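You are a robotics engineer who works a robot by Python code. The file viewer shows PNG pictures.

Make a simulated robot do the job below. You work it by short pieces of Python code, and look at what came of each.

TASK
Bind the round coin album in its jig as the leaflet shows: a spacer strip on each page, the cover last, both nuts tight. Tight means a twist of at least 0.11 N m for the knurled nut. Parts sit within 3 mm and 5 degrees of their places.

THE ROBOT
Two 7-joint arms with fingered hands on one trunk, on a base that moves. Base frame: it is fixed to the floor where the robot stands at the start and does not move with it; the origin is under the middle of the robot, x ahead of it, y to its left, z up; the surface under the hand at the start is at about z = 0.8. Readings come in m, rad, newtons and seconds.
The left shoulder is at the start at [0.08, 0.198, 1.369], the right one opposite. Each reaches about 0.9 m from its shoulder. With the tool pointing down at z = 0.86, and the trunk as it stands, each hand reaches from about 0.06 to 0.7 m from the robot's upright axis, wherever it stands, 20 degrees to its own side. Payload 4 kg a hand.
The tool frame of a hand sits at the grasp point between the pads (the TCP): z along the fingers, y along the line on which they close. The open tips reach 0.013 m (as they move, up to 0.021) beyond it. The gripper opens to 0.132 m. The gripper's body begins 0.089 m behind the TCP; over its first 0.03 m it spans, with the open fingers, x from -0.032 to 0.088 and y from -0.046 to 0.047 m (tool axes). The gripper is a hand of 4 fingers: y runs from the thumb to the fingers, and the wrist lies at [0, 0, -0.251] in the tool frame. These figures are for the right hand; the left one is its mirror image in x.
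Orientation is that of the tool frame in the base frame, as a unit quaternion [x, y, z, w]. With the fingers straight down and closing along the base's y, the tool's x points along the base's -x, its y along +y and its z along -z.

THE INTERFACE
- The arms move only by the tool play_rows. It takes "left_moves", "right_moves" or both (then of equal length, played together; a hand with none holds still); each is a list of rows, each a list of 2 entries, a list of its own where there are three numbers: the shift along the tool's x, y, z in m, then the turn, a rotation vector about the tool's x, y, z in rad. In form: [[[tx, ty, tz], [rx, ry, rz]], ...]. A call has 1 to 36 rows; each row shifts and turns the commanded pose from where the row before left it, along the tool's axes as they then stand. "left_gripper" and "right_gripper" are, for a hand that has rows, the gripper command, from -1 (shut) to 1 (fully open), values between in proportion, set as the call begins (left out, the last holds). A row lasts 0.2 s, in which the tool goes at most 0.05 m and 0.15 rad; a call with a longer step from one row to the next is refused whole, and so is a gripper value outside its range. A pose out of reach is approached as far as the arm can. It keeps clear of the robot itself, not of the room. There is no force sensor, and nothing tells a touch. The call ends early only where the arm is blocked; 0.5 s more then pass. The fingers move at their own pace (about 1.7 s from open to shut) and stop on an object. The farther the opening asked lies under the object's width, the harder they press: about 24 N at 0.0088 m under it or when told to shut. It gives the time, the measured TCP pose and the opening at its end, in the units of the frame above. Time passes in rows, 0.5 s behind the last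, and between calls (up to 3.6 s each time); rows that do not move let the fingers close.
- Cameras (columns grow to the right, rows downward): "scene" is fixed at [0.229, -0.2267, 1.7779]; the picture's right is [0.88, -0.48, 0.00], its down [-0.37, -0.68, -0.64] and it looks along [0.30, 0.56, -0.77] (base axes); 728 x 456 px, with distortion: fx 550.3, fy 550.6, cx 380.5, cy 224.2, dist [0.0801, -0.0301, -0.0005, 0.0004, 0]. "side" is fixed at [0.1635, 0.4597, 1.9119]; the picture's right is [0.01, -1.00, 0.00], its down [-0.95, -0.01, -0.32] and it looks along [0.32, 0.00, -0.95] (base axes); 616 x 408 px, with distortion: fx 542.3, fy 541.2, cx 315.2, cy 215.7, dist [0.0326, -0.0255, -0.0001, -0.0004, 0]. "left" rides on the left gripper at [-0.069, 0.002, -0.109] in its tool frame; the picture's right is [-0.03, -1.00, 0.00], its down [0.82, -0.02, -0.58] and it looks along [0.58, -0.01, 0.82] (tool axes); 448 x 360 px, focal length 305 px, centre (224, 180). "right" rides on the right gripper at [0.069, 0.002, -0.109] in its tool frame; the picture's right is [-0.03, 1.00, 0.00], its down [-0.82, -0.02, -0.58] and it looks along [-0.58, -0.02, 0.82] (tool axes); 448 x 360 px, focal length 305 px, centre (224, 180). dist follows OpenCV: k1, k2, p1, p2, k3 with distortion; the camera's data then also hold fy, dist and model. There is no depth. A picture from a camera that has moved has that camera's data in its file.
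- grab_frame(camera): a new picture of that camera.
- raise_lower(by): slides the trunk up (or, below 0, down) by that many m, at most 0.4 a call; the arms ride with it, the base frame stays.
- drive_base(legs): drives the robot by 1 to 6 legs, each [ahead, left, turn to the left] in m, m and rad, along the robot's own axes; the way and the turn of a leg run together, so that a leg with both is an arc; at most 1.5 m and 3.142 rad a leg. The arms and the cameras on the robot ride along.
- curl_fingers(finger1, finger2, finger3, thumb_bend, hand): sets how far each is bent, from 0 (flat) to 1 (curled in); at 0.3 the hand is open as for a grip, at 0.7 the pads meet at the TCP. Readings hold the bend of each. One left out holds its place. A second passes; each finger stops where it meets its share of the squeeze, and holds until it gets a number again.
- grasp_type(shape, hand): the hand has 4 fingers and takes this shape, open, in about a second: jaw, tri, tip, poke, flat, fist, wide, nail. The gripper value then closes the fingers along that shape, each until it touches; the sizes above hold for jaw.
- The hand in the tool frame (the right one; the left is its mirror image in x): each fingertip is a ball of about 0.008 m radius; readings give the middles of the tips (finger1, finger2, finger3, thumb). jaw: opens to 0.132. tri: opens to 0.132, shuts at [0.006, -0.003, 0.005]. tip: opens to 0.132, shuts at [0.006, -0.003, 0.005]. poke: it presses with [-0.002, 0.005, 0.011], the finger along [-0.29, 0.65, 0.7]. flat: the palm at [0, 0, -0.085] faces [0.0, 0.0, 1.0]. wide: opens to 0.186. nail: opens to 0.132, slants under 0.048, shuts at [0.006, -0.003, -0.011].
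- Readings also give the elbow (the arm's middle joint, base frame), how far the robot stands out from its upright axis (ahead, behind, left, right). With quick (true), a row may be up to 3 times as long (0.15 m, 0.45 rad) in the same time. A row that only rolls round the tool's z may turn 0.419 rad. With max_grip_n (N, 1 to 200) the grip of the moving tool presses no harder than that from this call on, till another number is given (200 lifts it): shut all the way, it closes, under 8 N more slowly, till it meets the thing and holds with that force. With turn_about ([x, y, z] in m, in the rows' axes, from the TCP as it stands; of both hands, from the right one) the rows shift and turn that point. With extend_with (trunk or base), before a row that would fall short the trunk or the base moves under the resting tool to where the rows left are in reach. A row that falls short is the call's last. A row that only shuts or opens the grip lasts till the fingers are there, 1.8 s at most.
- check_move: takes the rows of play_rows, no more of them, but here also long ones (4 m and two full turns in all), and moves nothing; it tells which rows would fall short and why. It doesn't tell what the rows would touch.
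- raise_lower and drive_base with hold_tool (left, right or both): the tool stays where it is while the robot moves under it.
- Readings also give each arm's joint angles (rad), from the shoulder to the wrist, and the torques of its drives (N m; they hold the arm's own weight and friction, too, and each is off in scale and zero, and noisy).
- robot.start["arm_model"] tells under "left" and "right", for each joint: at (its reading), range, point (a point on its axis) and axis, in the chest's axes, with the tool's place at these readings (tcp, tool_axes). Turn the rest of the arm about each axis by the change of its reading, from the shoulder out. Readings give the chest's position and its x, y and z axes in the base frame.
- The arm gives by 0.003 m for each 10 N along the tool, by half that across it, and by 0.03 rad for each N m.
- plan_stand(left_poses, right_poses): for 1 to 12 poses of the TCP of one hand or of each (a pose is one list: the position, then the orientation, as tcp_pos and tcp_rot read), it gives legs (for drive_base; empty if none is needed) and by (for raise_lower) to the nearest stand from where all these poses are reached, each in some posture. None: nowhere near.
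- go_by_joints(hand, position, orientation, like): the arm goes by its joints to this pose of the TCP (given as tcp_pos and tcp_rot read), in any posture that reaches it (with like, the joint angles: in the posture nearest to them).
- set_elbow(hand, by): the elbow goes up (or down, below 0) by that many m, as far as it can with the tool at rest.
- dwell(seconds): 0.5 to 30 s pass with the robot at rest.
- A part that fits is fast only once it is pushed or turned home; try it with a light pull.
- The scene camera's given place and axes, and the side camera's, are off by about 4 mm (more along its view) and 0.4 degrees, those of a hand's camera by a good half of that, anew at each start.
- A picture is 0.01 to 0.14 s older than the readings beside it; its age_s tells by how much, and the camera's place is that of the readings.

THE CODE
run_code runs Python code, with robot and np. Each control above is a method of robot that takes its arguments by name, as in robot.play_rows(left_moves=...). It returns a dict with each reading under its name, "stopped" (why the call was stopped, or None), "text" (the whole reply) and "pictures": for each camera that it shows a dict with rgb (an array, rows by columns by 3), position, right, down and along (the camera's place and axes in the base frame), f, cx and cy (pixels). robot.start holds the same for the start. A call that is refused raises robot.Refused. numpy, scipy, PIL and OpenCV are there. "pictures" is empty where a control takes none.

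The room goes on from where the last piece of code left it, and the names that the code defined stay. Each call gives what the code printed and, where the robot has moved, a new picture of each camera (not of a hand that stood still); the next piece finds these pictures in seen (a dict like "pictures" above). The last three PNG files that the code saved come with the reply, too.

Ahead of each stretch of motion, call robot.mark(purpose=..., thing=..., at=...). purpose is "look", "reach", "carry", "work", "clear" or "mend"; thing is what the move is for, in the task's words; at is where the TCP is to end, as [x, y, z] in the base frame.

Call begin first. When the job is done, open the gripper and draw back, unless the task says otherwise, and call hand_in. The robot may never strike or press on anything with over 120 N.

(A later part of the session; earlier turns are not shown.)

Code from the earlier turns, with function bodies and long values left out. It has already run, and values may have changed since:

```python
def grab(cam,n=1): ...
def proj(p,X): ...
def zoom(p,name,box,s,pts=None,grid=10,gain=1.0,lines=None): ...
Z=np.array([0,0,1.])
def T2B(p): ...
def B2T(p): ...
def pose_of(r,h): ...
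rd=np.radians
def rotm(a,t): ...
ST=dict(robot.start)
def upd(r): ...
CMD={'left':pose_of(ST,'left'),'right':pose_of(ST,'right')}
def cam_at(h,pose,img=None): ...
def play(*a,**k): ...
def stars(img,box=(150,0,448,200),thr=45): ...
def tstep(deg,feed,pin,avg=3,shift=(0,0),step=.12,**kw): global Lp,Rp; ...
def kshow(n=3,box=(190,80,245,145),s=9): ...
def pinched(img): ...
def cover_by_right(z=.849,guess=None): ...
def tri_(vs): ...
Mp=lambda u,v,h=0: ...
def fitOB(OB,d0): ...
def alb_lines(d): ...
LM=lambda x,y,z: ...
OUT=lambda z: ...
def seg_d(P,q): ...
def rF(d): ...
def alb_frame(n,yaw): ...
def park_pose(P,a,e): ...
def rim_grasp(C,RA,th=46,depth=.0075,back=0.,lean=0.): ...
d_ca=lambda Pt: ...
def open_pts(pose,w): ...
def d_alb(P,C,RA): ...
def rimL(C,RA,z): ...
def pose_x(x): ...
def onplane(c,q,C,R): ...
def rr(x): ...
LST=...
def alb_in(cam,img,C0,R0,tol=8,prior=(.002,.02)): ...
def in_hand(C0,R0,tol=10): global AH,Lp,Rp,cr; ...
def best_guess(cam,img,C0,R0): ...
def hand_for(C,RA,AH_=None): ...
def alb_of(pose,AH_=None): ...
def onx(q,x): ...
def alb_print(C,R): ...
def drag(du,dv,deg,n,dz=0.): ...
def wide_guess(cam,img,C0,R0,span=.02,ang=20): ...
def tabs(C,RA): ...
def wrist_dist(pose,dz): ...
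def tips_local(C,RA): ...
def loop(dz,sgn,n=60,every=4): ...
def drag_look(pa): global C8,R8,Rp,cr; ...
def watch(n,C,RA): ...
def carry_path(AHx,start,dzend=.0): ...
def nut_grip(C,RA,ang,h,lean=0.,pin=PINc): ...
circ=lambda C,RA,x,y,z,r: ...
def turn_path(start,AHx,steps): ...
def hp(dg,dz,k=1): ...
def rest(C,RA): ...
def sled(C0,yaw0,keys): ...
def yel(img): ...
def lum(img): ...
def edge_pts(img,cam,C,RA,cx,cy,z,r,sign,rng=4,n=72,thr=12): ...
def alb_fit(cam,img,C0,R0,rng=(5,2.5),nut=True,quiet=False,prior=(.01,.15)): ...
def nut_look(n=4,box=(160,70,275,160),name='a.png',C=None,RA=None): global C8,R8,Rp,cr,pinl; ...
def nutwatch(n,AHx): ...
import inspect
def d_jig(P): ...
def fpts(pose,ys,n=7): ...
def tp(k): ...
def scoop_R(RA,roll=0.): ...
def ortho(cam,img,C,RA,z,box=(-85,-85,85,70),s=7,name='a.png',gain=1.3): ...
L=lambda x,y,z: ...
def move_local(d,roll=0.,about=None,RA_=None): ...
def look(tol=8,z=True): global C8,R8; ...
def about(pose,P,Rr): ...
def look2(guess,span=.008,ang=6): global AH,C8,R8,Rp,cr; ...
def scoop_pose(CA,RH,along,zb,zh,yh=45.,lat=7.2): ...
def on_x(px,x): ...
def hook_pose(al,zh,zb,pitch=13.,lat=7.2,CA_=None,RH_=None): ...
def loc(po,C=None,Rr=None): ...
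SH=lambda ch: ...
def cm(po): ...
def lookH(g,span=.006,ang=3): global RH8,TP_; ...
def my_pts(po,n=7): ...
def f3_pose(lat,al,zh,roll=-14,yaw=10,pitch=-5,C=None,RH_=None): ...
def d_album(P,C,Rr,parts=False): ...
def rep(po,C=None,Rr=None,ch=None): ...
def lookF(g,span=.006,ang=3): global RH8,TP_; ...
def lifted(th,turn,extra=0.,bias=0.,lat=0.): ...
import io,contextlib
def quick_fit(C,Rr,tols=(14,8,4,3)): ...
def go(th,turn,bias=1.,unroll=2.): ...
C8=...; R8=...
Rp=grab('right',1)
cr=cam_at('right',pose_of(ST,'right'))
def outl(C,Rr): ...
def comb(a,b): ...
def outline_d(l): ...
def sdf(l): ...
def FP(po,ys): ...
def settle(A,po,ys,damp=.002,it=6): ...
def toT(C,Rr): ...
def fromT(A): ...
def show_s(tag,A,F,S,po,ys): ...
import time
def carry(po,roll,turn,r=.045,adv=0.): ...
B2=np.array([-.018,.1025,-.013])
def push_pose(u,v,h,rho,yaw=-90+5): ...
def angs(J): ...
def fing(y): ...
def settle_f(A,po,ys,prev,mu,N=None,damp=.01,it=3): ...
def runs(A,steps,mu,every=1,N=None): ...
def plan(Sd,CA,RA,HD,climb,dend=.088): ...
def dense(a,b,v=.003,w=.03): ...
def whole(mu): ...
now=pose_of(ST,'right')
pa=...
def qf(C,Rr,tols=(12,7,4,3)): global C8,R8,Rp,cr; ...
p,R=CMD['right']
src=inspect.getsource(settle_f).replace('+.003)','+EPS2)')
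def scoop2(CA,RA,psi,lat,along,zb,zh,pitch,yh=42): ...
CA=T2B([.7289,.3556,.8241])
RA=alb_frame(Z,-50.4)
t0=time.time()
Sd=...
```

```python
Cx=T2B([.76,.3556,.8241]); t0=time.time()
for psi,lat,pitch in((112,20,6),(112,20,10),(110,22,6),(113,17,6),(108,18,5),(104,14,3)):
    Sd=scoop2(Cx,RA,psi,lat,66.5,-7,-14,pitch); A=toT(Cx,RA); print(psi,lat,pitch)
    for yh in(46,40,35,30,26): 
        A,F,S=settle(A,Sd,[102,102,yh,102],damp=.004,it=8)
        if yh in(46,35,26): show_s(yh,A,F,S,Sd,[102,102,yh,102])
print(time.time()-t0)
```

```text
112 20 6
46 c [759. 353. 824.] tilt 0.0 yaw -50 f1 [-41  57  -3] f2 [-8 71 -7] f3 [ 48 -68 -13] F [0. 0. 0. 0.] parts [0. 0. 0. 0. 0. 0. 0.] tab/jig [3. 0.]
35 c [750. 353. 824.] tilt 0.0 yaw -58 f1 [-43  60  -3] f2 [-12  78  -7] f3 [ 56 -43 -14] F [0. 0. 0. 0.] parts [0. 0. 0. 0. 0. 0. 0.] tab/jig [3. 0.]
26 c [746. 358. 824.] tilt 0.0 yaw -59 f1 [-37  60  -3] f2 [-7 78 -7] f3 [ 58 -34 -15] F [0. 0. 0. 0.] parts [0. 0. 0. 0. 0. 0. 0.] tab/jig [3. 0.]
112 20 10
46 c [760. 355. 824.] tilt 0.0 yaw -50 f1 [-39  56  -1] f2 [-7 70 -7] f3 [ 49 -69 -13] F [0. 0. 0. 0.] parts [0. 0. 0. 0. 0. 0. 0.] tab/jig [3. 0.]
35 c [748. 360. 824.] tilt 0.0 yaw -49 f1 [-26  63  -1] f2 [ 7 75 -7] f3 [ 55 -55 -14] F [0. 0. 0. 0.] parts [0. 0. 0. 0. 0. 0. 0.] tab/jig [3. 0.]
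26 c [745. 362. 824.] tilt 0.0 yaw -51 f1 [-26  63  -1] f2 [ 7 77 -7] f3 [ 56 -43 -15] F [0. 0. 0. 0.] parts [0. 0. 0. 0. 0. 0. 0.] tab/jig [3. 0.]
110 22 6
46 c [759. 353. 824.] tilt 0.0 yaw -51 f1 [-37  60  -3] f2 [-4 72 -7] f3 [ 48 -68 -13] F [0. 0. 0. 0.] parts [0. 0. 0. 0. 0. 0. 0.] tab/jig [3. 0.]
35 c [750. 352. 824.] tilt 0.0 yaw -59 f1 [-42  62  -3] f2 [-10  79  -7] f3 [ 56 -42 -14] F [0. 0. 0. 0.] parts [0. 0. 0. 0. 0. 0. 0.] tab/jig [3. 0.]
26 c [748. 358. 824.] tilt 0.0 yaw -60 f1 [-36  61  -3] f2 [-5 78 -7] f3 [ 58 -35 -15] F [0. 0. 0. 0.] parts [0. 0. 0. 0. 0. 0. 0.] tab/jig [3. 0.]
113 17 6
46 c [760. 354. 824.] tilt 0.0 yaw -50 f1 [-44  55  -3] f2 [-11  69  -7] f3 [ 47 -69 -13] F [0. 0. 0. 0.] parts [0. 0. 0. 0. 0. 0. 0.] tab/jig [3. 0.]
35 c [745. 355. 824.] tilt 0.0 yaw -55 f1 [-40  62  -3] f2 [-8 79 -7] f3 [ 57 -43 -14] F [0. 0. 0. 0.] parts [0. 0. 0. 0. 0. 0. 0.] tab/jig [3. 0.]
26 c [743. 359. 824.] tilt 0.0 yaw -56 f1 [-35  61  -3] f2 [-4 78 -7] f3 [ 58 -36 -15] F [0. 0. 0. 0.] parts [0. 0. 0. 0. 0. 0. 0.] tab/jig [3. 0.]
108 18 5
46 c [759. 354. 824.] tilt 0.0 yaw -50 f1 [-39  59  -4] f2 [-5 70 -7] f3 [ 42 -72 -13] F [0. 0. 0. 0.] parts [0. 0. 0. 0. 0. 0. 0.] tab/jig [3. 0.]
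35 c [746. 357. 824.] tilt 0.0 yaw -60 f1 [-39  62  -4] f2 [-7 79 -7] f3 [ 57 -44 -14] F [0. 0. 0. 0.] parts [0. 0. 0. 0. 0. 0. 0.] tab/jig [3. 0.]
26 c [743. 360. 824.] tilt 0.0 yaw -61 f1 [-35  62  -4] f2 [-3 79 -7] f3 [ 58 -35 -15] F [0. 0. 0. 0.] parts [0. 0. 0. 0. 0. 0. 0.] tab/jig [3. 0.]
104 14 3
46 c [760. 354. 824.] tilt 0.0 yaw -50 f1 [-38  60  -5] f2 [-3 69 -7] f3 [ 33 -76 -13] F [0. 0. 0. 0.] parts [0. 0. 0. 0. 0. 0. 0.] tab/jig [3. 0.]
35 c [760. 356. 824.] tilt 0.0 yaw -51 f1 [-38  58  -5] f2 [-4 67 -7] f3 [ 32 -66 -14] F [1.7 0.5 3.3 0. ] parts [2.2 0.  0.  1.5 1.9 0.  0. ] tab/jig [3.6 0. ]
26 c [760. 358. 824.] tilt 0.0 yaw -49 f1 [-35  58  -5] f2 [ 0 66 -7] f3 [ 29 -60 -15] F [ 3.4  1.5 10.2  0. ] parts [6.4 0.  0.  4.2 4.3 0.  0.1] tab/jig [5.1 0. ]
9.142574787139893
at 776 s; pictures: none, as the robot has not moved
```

```python
t0=time.time()
print('yellow, ball at -15.2 and -14.4')
for zh in(-15.2,-14.4):
    Sd=scoop2(Cx,RA,97,7.2,68.4,-7,zh,0); A=toT(Cx,RA)
    for yh in(44,40,36,33,30,27): 
        A,F,S=settle(A,Sd,[102,102,yh,102],damp=.01,it=8)
        if yh in(36,30,27): show_s(yh,A,F,S,Sd,[102,102,yh,102])
print('red and yellow')
for psi,lat,pitch,lead in((115,19,5,2),(115,19,5,0),(113,21,5,1)):
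    Sd=scoop2(Cx,RA,psi,lat,66,-7,-14.5,pitch); A=toT(Cx,RA); print(psi,lat,pitch,lead)
    for yh in(46,42,38,34,30,26): 
        ys=[102,102,yh,yh+lead]; A,F,S=settle(A,Sd,ys,damp=.005,it=8)
        if yh in(46,38,30,26): show_s(yh,A,F,S,Sd,ys)
print(time.time()-t0)
```

```text
yellow, ball at -15.2 and -14.4
36 c [763. 358. 825.] tilt 0.9 yaw -50 f1 [-37  60  -7] f2 [-1 65 -7] f3 [ 16 -73 -17] F [1.6 3.1 3.9 0. ] parts [4.7 0.  0.  3.9 0.  0.  0. ] tab/jig [4.4 0. ]
30 c [762. 358. 830.] tilt 7.2 yaw -50 f1 [-35  63  -5] f2 [ 1 67 -5] f3 [ 15 -64 -30] F [1.1 1.9 2.6 0. ] parts [3.7 0.  0.  1.8 0.  0.  0. ] tab/jig [3.6 0. ]
27 c [763. 358. 832.] tilt 8.9 yaw -49 f1 [-36  63  -5] f2 [ 0 66 -5] f3 [ 14 -60 -34] F [1.3 2.4 2.9 0. ] parts [4.7 0.  0.  1.9 0.  0.  0. ] tab/jig [4.2 0. ]
36 c [763. 358. 825.] tilt 1.2 yaw -50 f1 [-37  61  -7] f2 [-1 65 -7] f3 [ 16 -73 -17] F [1.5 3.  4.  0. ] parts [4.5 0.  0.  4.  0.  0.  0. ] tab/jig [4.2 0. ]
30 c [762. 358. 831.] tilt 7.6 yaw -50 f1 [-36  63  -5] f2 [ 0 67 -5] f3 [ 15 -64 -30] F [1.  1.9 2.5 0. ] parts [3.6 0.  0.  1.8 0.  0.  0. ] tab/jig [3.6 0. ]
27 c [763. 359. 831.] tilt 8.3 yaw -50 f1 [-36  62  -5] f2 [ 0 66 -5] f3 [ 14 -62 -32] F [1.7 2.9 4.  0. ] parts [6.4 0.  0.  2.2 0.  0.  0. ] tab/jig [4.1 0. ]
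red and yellow
115 19 5 2
46 c [759. 353. 824.] tilt 0.0 yaw -50 f1 [-45  55  -4] f2 [-12  70  -7] f3 [ 50 -65 -14] F [0. 0. 0. 0.] parts [0. 0. 0. 0. 0. 0. 0.] tab/jig [3. 0.]
38 c [763. 353. 824.] tilt 0.0 yaw -48 f1 [-44  54  -4] f2 [-11  67  -7] f3 [ 42 -64 -15] F [1.3 0.  0.9 0.1] parts [1.3 0.  0.  0.1 0.9 0.  0. ] tab/jig [3.5 0. ]
30 c [763. 359. 824.] tilt 0.1 yaw -48 f1 [-40  50  -4] f2 [-7 63 -7] f3 [ 43 -60 -15] F [5.9 3.6 2.4 4.7] parts [9.6 0.  0.  4.7 2.4 0.  0. ] tab/jig [8.1 0. ]
26 c [764. 355. 832.] tilt 8.4 yaw -41 f1 [-37  58  -3] f2 [-3 68 -5] f3 [ 31 -54 -32] F [2.2 0.8 2.2 0.9] parts [5.2 0.  0.4 0.5 0.  0.  0. ] tab/jig [3.4 0. ]
115 19 5 0
46 c [759. 353. 824.] tilt 0.0 yaw -50 f1 [-45  55  -4] f2 [-12  70  -7] f3 [ 50 -65 -14] F [0. 0. 0. 0.] parts [0. 0. 0. 0. 0. 0. 0.] tab/jig [3. 0.]
38 c [765. 353. 824.] tilt 0.0 yaw -48 f1 [-45  52  -4] f2 [-12  66  -7] f3 [ 41 -65 -15] F [1.6 1.2 0.6 1.5] parts [2.8 0.  0.  1.5 0.6 0.  0. ] tab/jig [4.5 0. ]
30 c [766. 358. 824.] tilt 0.1 yaw -48 f1 [-43  48  -4] f2 [-10  62  -7] f3 [ 42 -61 -15] F [5.9 4.9 2.6 6.1] parts [10.9  0.   0.   6.1  2.6  0.   0. ] tab/jig [7.2 0. ]
26 c [766. 354. 832.] tilt 9.3 yaw -42 f1 [-41  56  -3] f2 [-7 67 -4] f3 [ 31 -54 -33] F [2.  1.2 1.6 1.5] parts [5.1 0.  0.5 0.6 0.  0.  0. ] tab/jig [3.5 0. ]
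113 21 5 1
46 c [759. 352. 824.] tilt 0.0 yaw -50 f1 [-41  58  -4] f2 [-8 72 -7] f3 [ 50 -66 -14] F [0. 0. 0. 0.] parts [0. 0. 0. 0. 0. 0. 0.] tab/jig [3. 0.]
38 c [766. 352. 824.] tilt 0.0 yaw -50 f1 [-45  53  -4] f2 [-12  67  -7] f3 [ 42 -64 -15] F [1.4 0.6 0.8 0.8] parts [2.  0.  0.  0.8 0.8 0.  0. ] tab/jig [4. 0.]
30 c [767. 358. 824.] tilt 0.1 yaw -50 f1 [-42  49  -4] f2 [-9 62 -7] f3 [ 42 -61 -15] F [5.9 4.5 2.5 5.2] parts [10.4  0.   0.   5.2  2.5  0.   0. ] tab/jig [9.2 0. ]
26 c [766. 354. 832.] tilt 8.8 yaw -43 f1 [-38  57  -3] f2 [-4 68 -5] f3 [ 31 -54 -32] F [2.2 0.9 1.8 1.2] parts [5.3 0.  0.4 0.4 0.  0.  0. ] tab/jig [3.5 0. ]
15.676742315292358
at 776 s; pictures: none, as the robot has not moved
```

```python
p,R=CMD['right']; Sd=(p-Z*.0023,R)
robot.mark(purpose='mend',thing='coin album',at=Sd[0].tolist())
play(right=[Sd],max_grip_n=20)
n,l=qf(C8,R8)
upd(robot.curl_fingers(finger3=.52,hand='right'))
n,l=qf(C8,R8)
zoom(Rp,'a.png',(0,0,448,330),3,grid=20,gain=1.6)
```

```text
right n 1 err mm [-1.6  0.3  2.4] mrad [-3. -6.  0.] w 0.1856 q [-0.105, 0.216, 0.618, 0.833, 0.703, -2.124, 0.356] t 776.8
t 776.8 stars 17 c [0.729  0.3546 0.824 ] tilt 0.6 yaw -50.4 tips [[-37.4, 65.2, -4.4], [-2.2, 70.3, -3.6], [17.7, -80.4, -14.5]] 
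   bend [0.02, 0.01, 0.46, 0.01] f3 [-0.0181, -0.0484, 0.0059] dz 2.4 tq [16.1  8. ]
t 777.7 stars 18 c [0.7299 0.3552 0.8219] tilt 0.6 yaw -50.5 tips [[-36.8, 62.6, -5.0], [-1.6, 67.7, -4.2], [18.1, -76.8, -14.5]] 
   bend [0.02, 0.01, 0.49, 0.01] f3 [-0.0181, -0.0422, 0.0058] dz 0.3 tq [17.3  8. ]
at 778 s; pictures: scene, side, a.png
```

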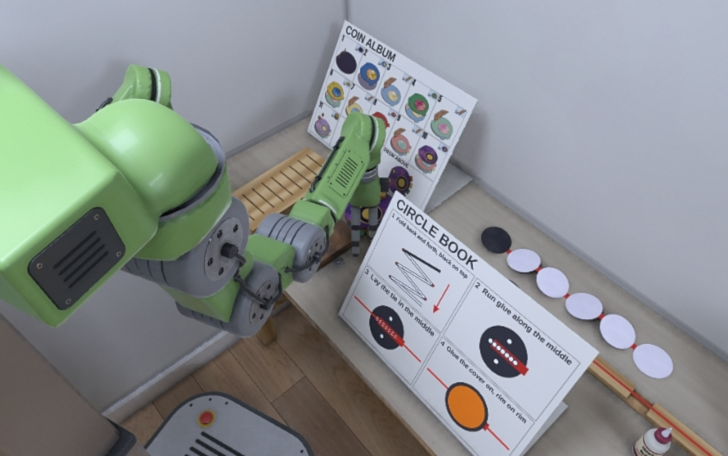

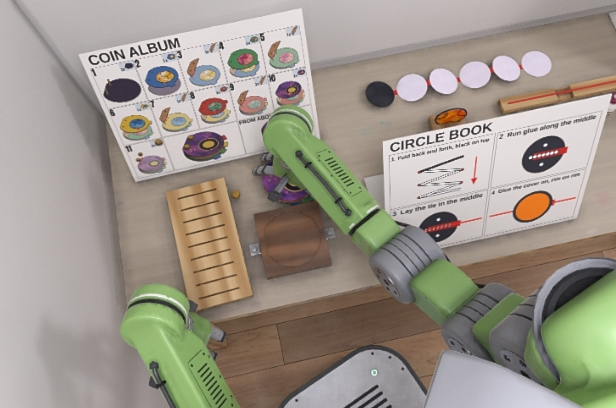

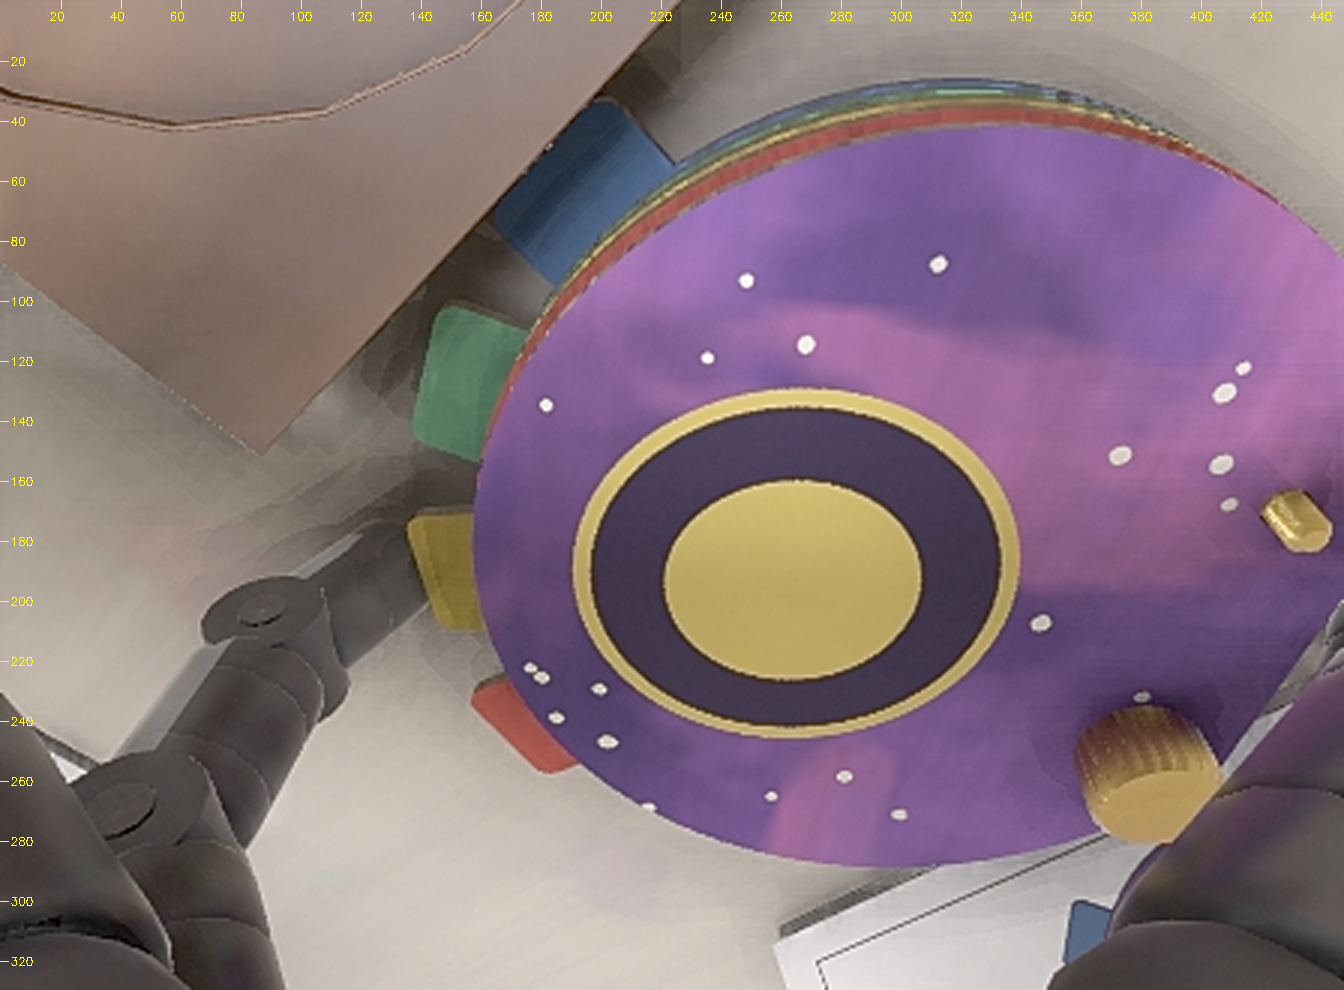

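```python
upd(robot.dwell(seconds=.5))
n,l=qf(C8,R8)
zoom(Rp,'a.png',(60,100,240,270),6,grid=20,gain=1.8)
```

```text
t 780.8 stars 18 c [0.7308 0.356  0.8218] tilt 0.5 yaw -50.5 tips [[-36.4, 61.6, -5.0], [-1.2, 66.7, -4.1], [18.0, -77.9, -14.3]] 
   bend [0.02, 0.01, 0.49, 0.01] f3 [-0.0181, -0.0422, 0.0058] dz 0.3 tq [16.8  8.3]
at 781 s; pictures: scene, side, a.png
```

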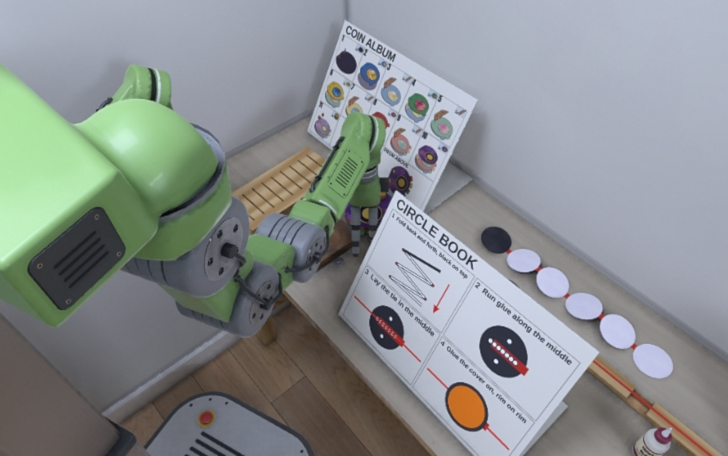

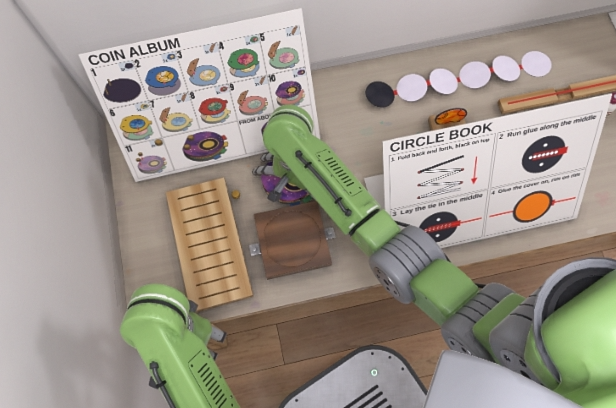

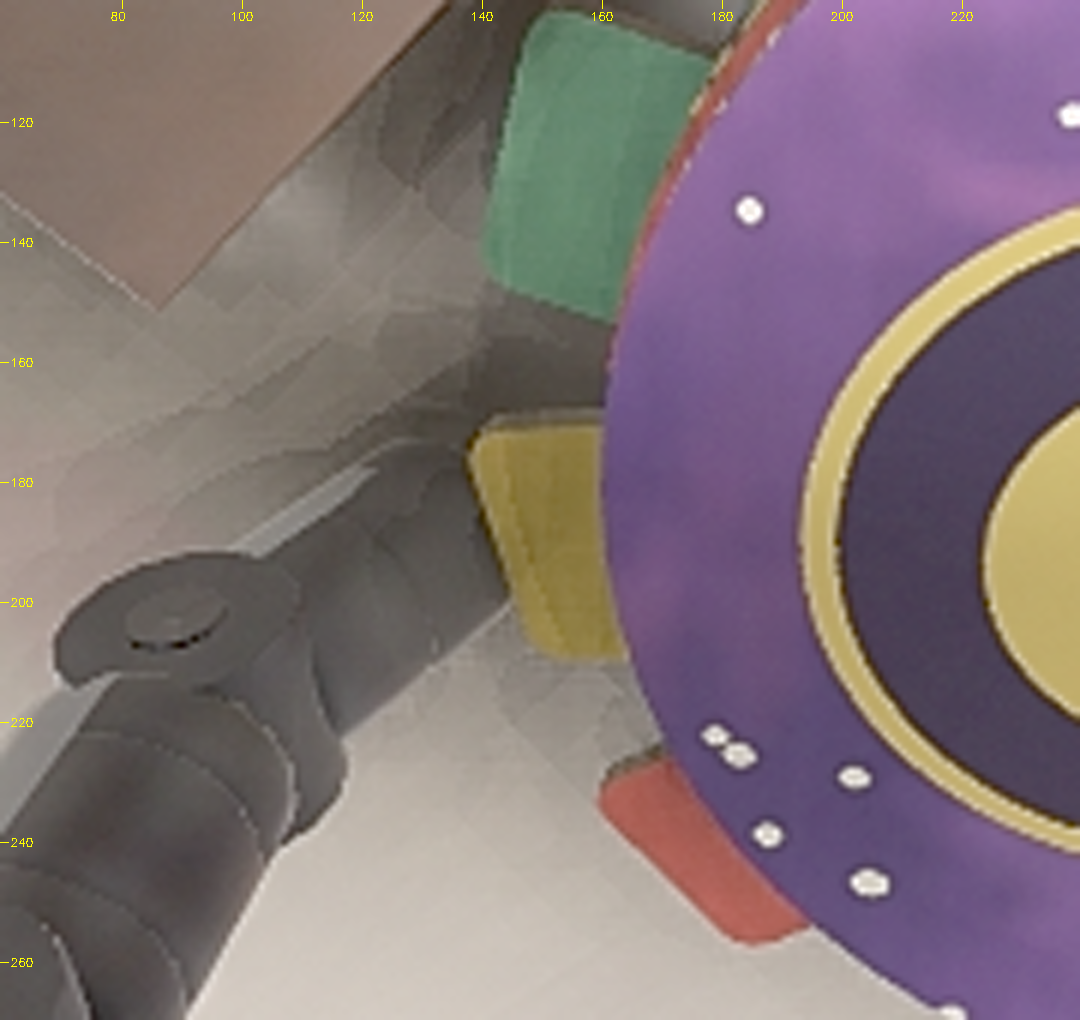

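```python
p,R=CMD['right']; hk=p+R@np.array(ST['right_fingertips'][2]); RH=alb_frame(Z,-43.4); AXh=-RH[:,0]
Sd=about((p,R),hk,rotm(AXh,rd(1.0))); Sd=(Sd[0]-Z*.0008,Sd[1])
play(right=[Sd]); n,l=qf(C8,R8)
upd(robot.curl_fingers(finger3=.55,hand='right'))
n,l=qf(C8,R8)
zoom(Rp,'a.png',(0,0,448,330),3,grid=20,gain=1.6)
```

```text
right n 1 err mm [-1.8 -1.7  3.8] mrad [-14.  -3.   0.] w 0.1857 q [-0.11, 0.248, 0.604, 0.798, 0.698, -2.136, 0.368] t 782.2
t 782.2 stars 17 c [0.7307 0.356  0.8247] tilt 0.3 yaw -50.6 tips [[-36.2, 61.7, -8.0], [-1.0, 66.9, -7.3], [18.2, -76.3, -14.6]] 
   bend [0.02, 0.01, 0.5, 0.01] f3 [-0.018, -0.0406, 0.0058] dz 3.8 tq [15.9  8.2]
t 783.5 stars 17 c [0.731  0.3572 0.8246] tilt 0.6 yaw -51.2 tips [[-36.4, 60.5, -8.2], [-1.1, 65.6, -7.4], [19.1, -76.0, -15.0]] 
   bend [0.01, 0.0, 0.51, 0.01] f3 [-0.0176, -0.0392, 0.0059] dz 3.7 tq [16.9  8.7]
at 784 s; pictures: scene, side, a.png
```

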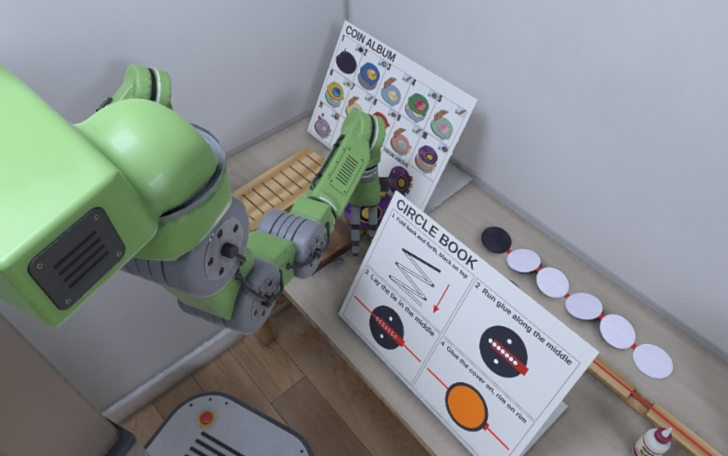

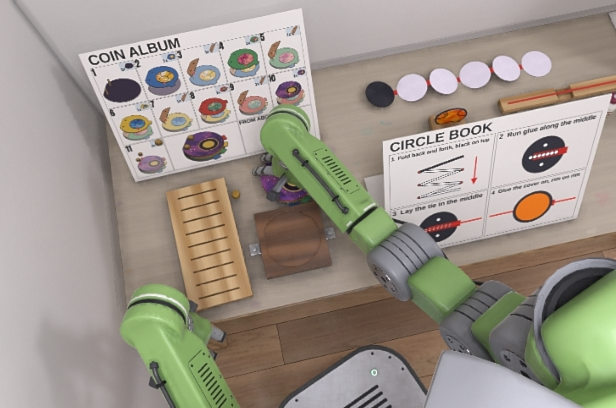

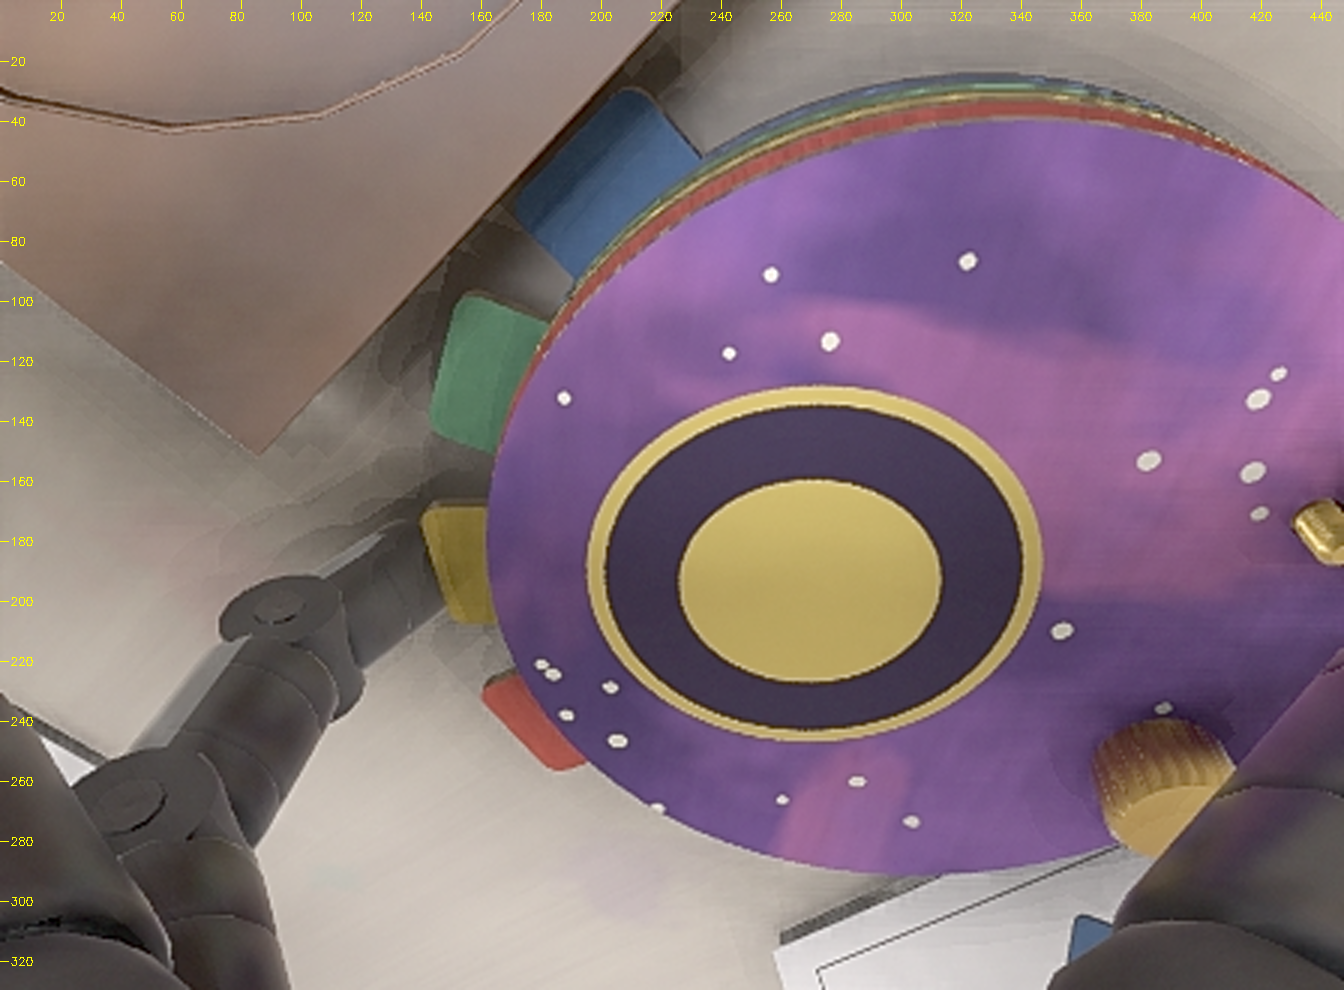

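```python
upd(robot.dwell(seconds=.5))
n,l=qf(C8,R8); print(ST['right_fingertips'])
pd=grab('side',3); zoom(pd,'b.png',(240,130,340,230),8,grid=20); ps=grab('scene',3); zoom(ps,'c.png',(320,160,420,260),8,grid=20)
zoom(Rp,'a.png',(0,0,448,360),3,grid=20,gain=1.8)
```

```text
t 787.9 stars 18 c [0.734  0.3587 0.8248] tilt 0.6 yaw -55.2 tips [[-41.5, 54.8, -7.6], [-6.7, 64.5, -5.4], [22.8, -73.9, -14.6]] 
   bend [0.01, 0.0, 0.53, 0.01] f3 [-0.0175, -0.0358, 0.0049] dz 3.8 tq [15.1  8.8]
[[0.018, 0.1027, -0.013], [-0.0181, 0.1047, -0.0147], [-0.0175, -0.0358, 0.0049], [0.0192, -0.0977, -0.0095]]
at 789 s; pictures: scene, side, b.png, c.png, a.png
```

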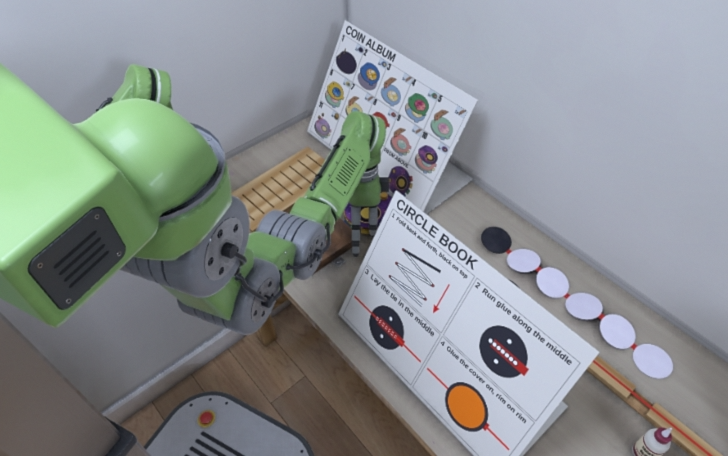

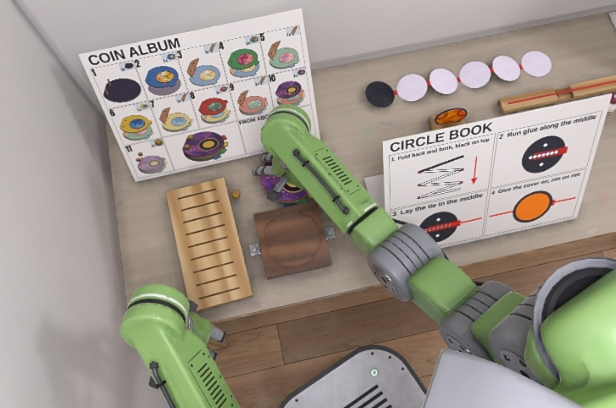

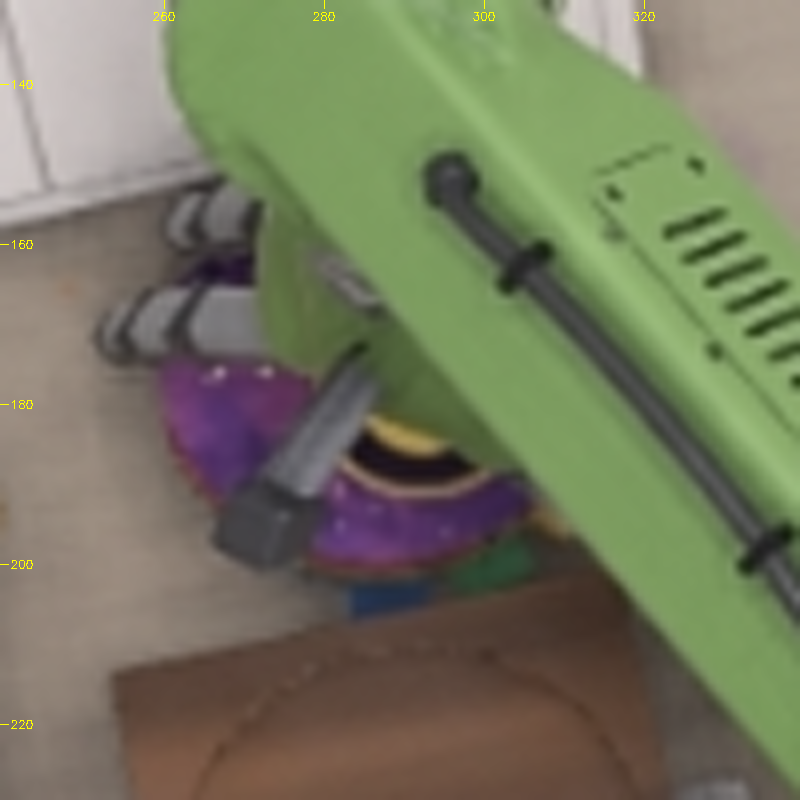

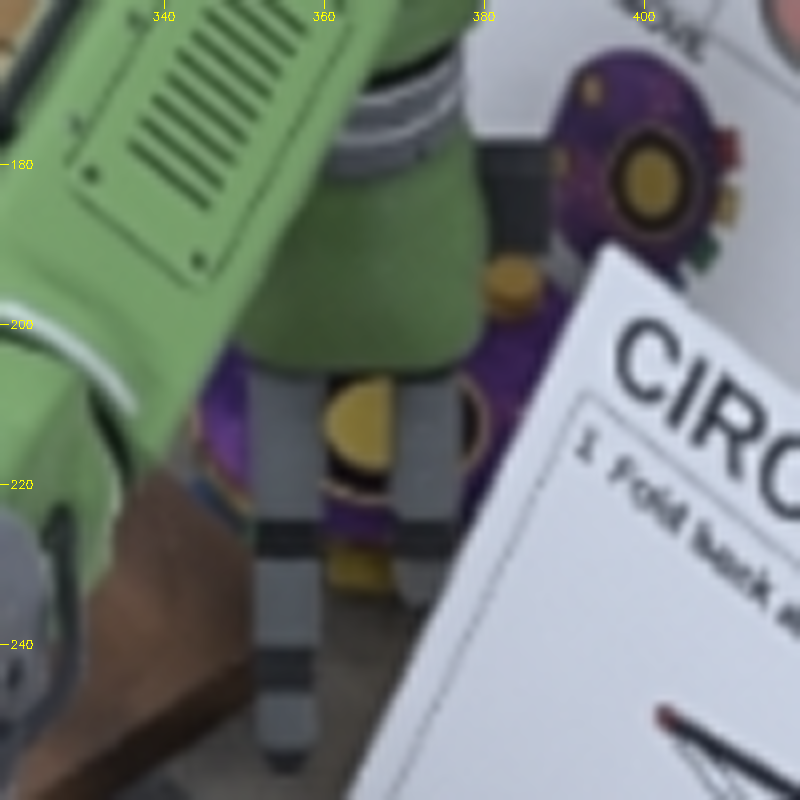

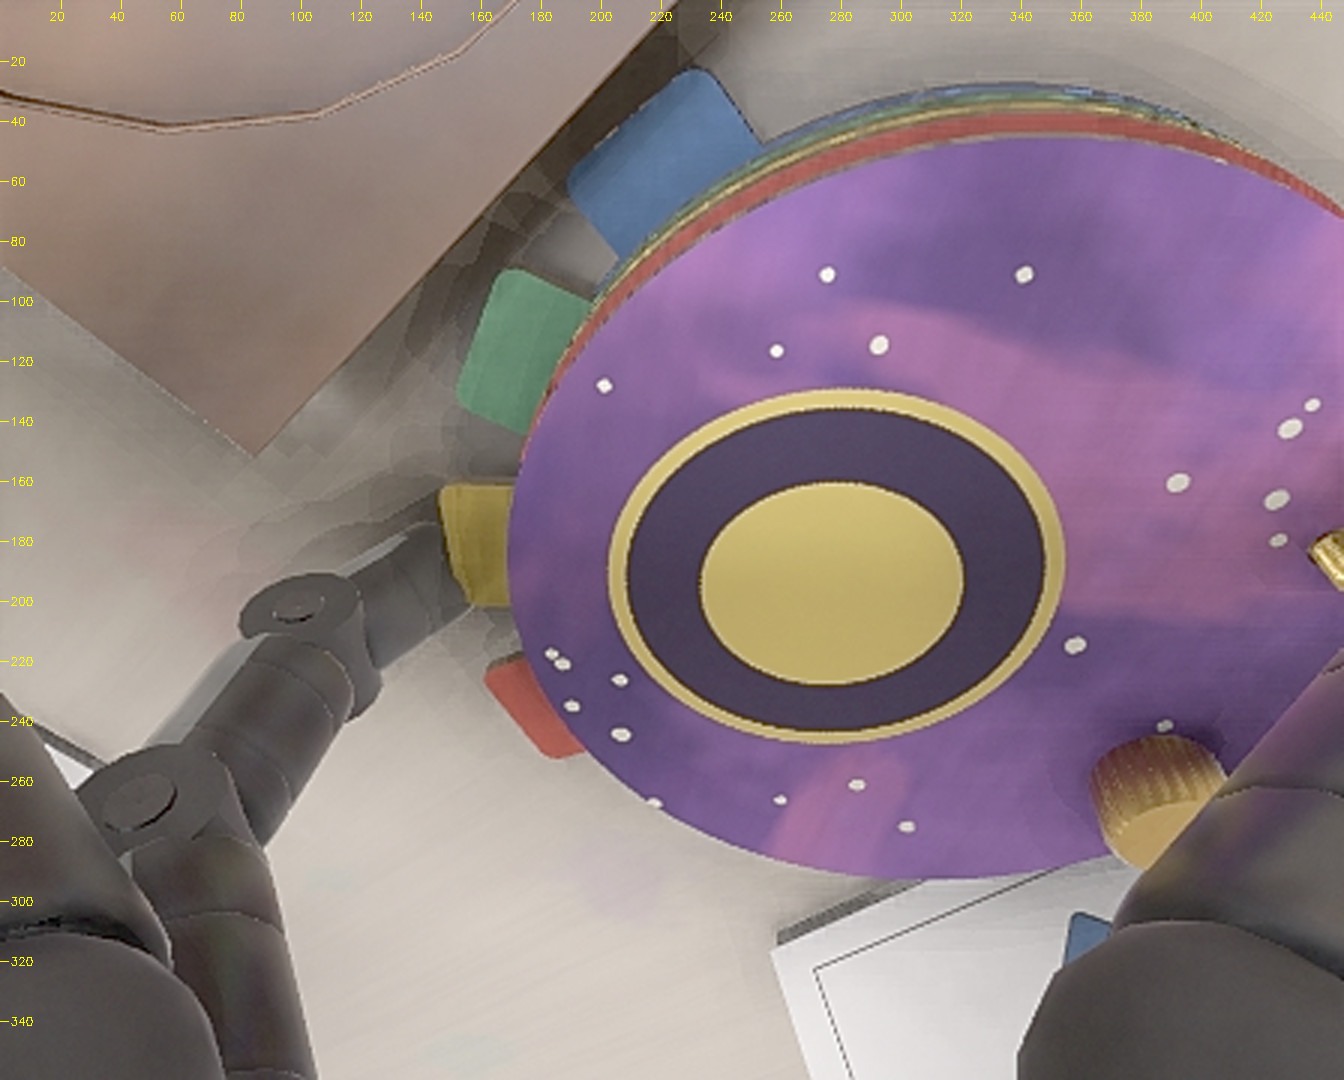

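```python
robot.mark(purpose='mend', thing='coin album (ease the hook finger off its tab)', at=[float(x) for x in ST['right']['tcp_pos']] if isinstance(ST,dict) and 'right' in ST and isinstance(ST['right'],dict) and 'tcp_pos' in ST['right'] else [0.7,0.0,0.83])
r=robot.curl_fingers(finger3=0.40,hand='right'); upd(r)
import time,os,glob,inspect
print(r['text'][:2500])
fs=sorted(glob.glob('*.png')+glob.glob('/tmp/*.png'),key=os.path.getmtime)
print(os.getcwd(),len(fs)); print([ (os.path.basename(f),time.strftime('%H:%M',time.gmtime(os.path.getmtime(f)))) for f in fs[-60:]])
ks=[k for k in globals().keys() if not k.startswith('_')]
print(len(ks)); print([k for k in ks if inspect.isfunction(globals()[k])])
```

```text
time: 790.7
left_tcp_pos: [0.2609, 0.677, 0.9231]
left_tcp_rot: [0.984, -0.177, -0.004, 0.0]
left_grip_width: 0.0294
left_shape: jaw
left_bend: [0.61, 0.61, 0.61, 0.61]
left_fingertips: [[-0.0181, 0.023, 0.005], [0.0178, 0.0234, 0.0051], [0.0182, -0.0236, 0.005], [-0.0197, -0.0226, 0.0053]]
left_joint angles: [-0.059, -0.859, 1.497, 1.306, 2.121, 2.541, -0.33]
left_joint torques: [-0.15, 4.03, 11.2, 6.9, -0.04, -0.06, -0.04]
left_elbow: [0.0021, 0.5258, 1.0972]
right_tcp_pos: [0.5947, 0.4955, 0.8086]
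right_tcp_rot: [0.251, 0.967, -0.038, -0.007]
right_grip_width: 0.1863
right_shape: fingers
right_bend: [0.02, 0.01, 0.38, 0.01]
right_fingertips: [[0.0179, 0.102, -0.0136], [-0.0184, 0.103, -0.0134], [-0.0185, -0.062, 0.0036], [0.0196, -0.0988, -0.0101]]
right_joint angles: [-0.106, 0.241, 0.604, 0.805, 0.698, -2.126, 0.36]
right_joint torques: [0.43, 17.45, 13.08, 10.31, -0.03, -0.29, 0.08]
right_elbow: [0.3663, 0.3166, 1.0746]
trunk travel left (down, up): [-0.728, 0.112]
robot x, y, heading: [0.0476, 0.316, 0.59]
stands out: [0.673, 0.275, 0.275, 0.275]
chest position: [0.0466, 0.3159, 1.3203]
chest axes: [[0.8326, 0.5539, -0.0022], [-0.5539, 0.8326, -0.0001], [0.0018, 0.0013, 1.0]]
/workdir/runs/start0 21
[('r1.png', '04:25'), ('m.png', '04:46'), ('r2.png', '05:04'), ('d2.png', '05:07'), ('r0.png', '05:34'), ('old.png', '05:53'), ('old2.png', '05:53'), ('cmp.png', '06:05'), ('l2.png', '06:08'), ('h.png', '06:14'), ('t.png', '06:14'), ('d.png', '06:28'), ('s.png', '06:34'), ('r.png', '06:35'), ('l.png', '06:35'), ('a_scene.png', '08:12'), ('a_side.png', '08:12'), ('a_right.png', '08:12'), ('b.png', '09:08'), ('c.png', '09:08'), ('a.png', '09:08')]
1074
['save', 'grab', 'camK', 'camR', 'ray', 'proj', 'onz', 'tri', 'zoom', 'unz', 'least_squares', 'fk', 'chest_of', 'ik', 'T2B', 'B2T', 'f', 'Rdown', 'quat', 'pose_of', 'row_to', 'tips', 'sa', 'da', 'pert', 'res', 'on_tool_plane', 'L', 'chest_at', 'Rpart', 'Rrack', 'Rjig', 'interp', 'd_leaf', 'hand_pts', 'arm_pts', 'follow', 'Rax', 'Rlean', 'wrap', 'sub1', 'rotm', 'wrist_sols', 'arm_sols', 'report', 'dev', 'upd', 'show', 'gval', 'make_path', 'rows_of', 'play', 'sim', 'a2', 'ballc', 'd_bottle', 'tool_of', 'cam_tool', 'sph_outline', 'cam_at', 'base_of', 'lp', 'legs_to', 'as_now', 'then', 'mk', 'l1c', 'l1a', 'l1b', 'l5', 'l3',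 'l4', 'r7', 'r8', 'r11', 'dd_', 'ss_', 'avgpose', 'cams', 'page_outline', 'part_frame', 'pts3', 'dist_poly', 'fit_page', 'page_lines', 'ball_edges', 'cal_mount', 'rays', 'res2', 'pose_from_cam', 'to_cmd', 'grasp_pose', 'in_tool', 'in_world', 'tool_for', 'jig_frame', 'finger_pts', 'd_jig', 'page_clear', 'slerp', 'page_path', 'minimize', 'd_pages', 'd_box', 'd_low', 'opt_path', 'map_coordinates', 'gaussian_filter', 'register', 'blob', 'post_lines', 'left_cam', 'holes', 'pertF', 'fit_hover', 'ua', 'cmd_for', 'look3', 'holes_px', 'arms_clear', 'check', 'sp_top', 'sp_frame', 'sp_outline', 'sp_grasp', 'lay_pose', 'coin', 'Rvert', 'lay_release', 'pnp', 'ra1', 'ra1z', 'r16', 'model', 'res3', 'flat_frame', 'ub', 'over_strip', 'cmd_from', 'hole_fit', 'strip_in_tool', 'strip_goal', 'pnp_left', 'fit_strip', 'open_clear', 'pre_page', 'carry_page', 'view_hover', 'rim_depth', 'meas_hover', 'reach_spacer', 'lay_spacer', 'release_spacer', 'nail_lift', 'strip_fit_tool', 'strip_to_posts', 'strip_look', 'strip_down', 'to_page', 'd_stack', 'step_to', 'engage', 'page_release', 'take_spacer', 'nail_take', 'Pl', 'nail_pts', 'nail_clear', 'strip_z', 'strip_clear', 'Pz_', 'strip6', 'set_posts', 'take_page', 'null_sweep', 'cover_seq', 'left_cam2', 'chroma_view', 'look_eng', 'gfit', 'tri2', 'meas_cov', 'stretch', 'diffs', 'goldmap', 'gview', 'cen', 'wcen', 'nut_pose', 'nut_lines', 'over', 'stars', 'on_z', 'locate', 'nut_err', 'add_stars', 'nut_look', 'phi_of', 'twist', 'turn_look', 'wind_back', 'left_album', 'mv2', 'mv1', 'seat', 'nutL', 'spin_to', 'nut_top', 'ref_lines', 'wrench', 'rewind', 'regrip', 'nut_in_hand', 'run', 'twist_avg', 'firm', 'hpz', 'zz', 'next_stroke', 'nut_centre', 'nut_off', 'cov', 'fit_cover', 'album_now', 'overB', 'hold_pose', 'full_pts', 'gap', 'sweep', 'rr', 'small', 'lview',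 'path_about', 'left_report', 'flip', 'rim', 'left_force', 'tstep', 'kshow', 'pinched', 'cover_by_right', 'tri_', 'Mp', 'fitOB', 'alb_lines', 'LM', 'OUT', 'seg_d', 'rF', 'alb_frame', 'rim_grasp', 'park_pose', 'd_ca', 'open_pts', 'd_alb', 'rimL', 'pose_x', 'onplane', 'alb_in', 'in_hand', 'best_guess', 'hand_for', 'alb_of', 'onx', 'alb_print', 'drag', 'wide_guess', 'tabs', 'circ', 'wrist_dist', 'tips_local', 'loop', 'drag_look', 'watch', 'carry_path', 'nut_grip', 'turn_path', 'tp', 'hp', 'rest', 'sled', 'yel', 'lum', 'edge_pts', 'alb_fit', 'nutwatch', 'fing', 'fpts', 'scoop_R', 'ortho', 'move_local', 'look', 'about', 'look2', 'scoop_pose', 'on_x', 'brentq', 'hook_pose', 'loc', 'my_pts', 'carry', 'SH', 'cm', 'lookH', 'f3_pose', 'd_album', 'rep', 'lifted', 'lookF', 'quick_fit', 'go', 'outl', 'comb', 'outline_d', 'sdf', 'FP', 'settle', 'toT', 'fromT', 'show_s', 'push_pose', 'plan', 'angs', 'settle_f', 'runs', 'dense', 'whole', 'qf', 'scoop2']
at 791 s; pictures: scene, side
```

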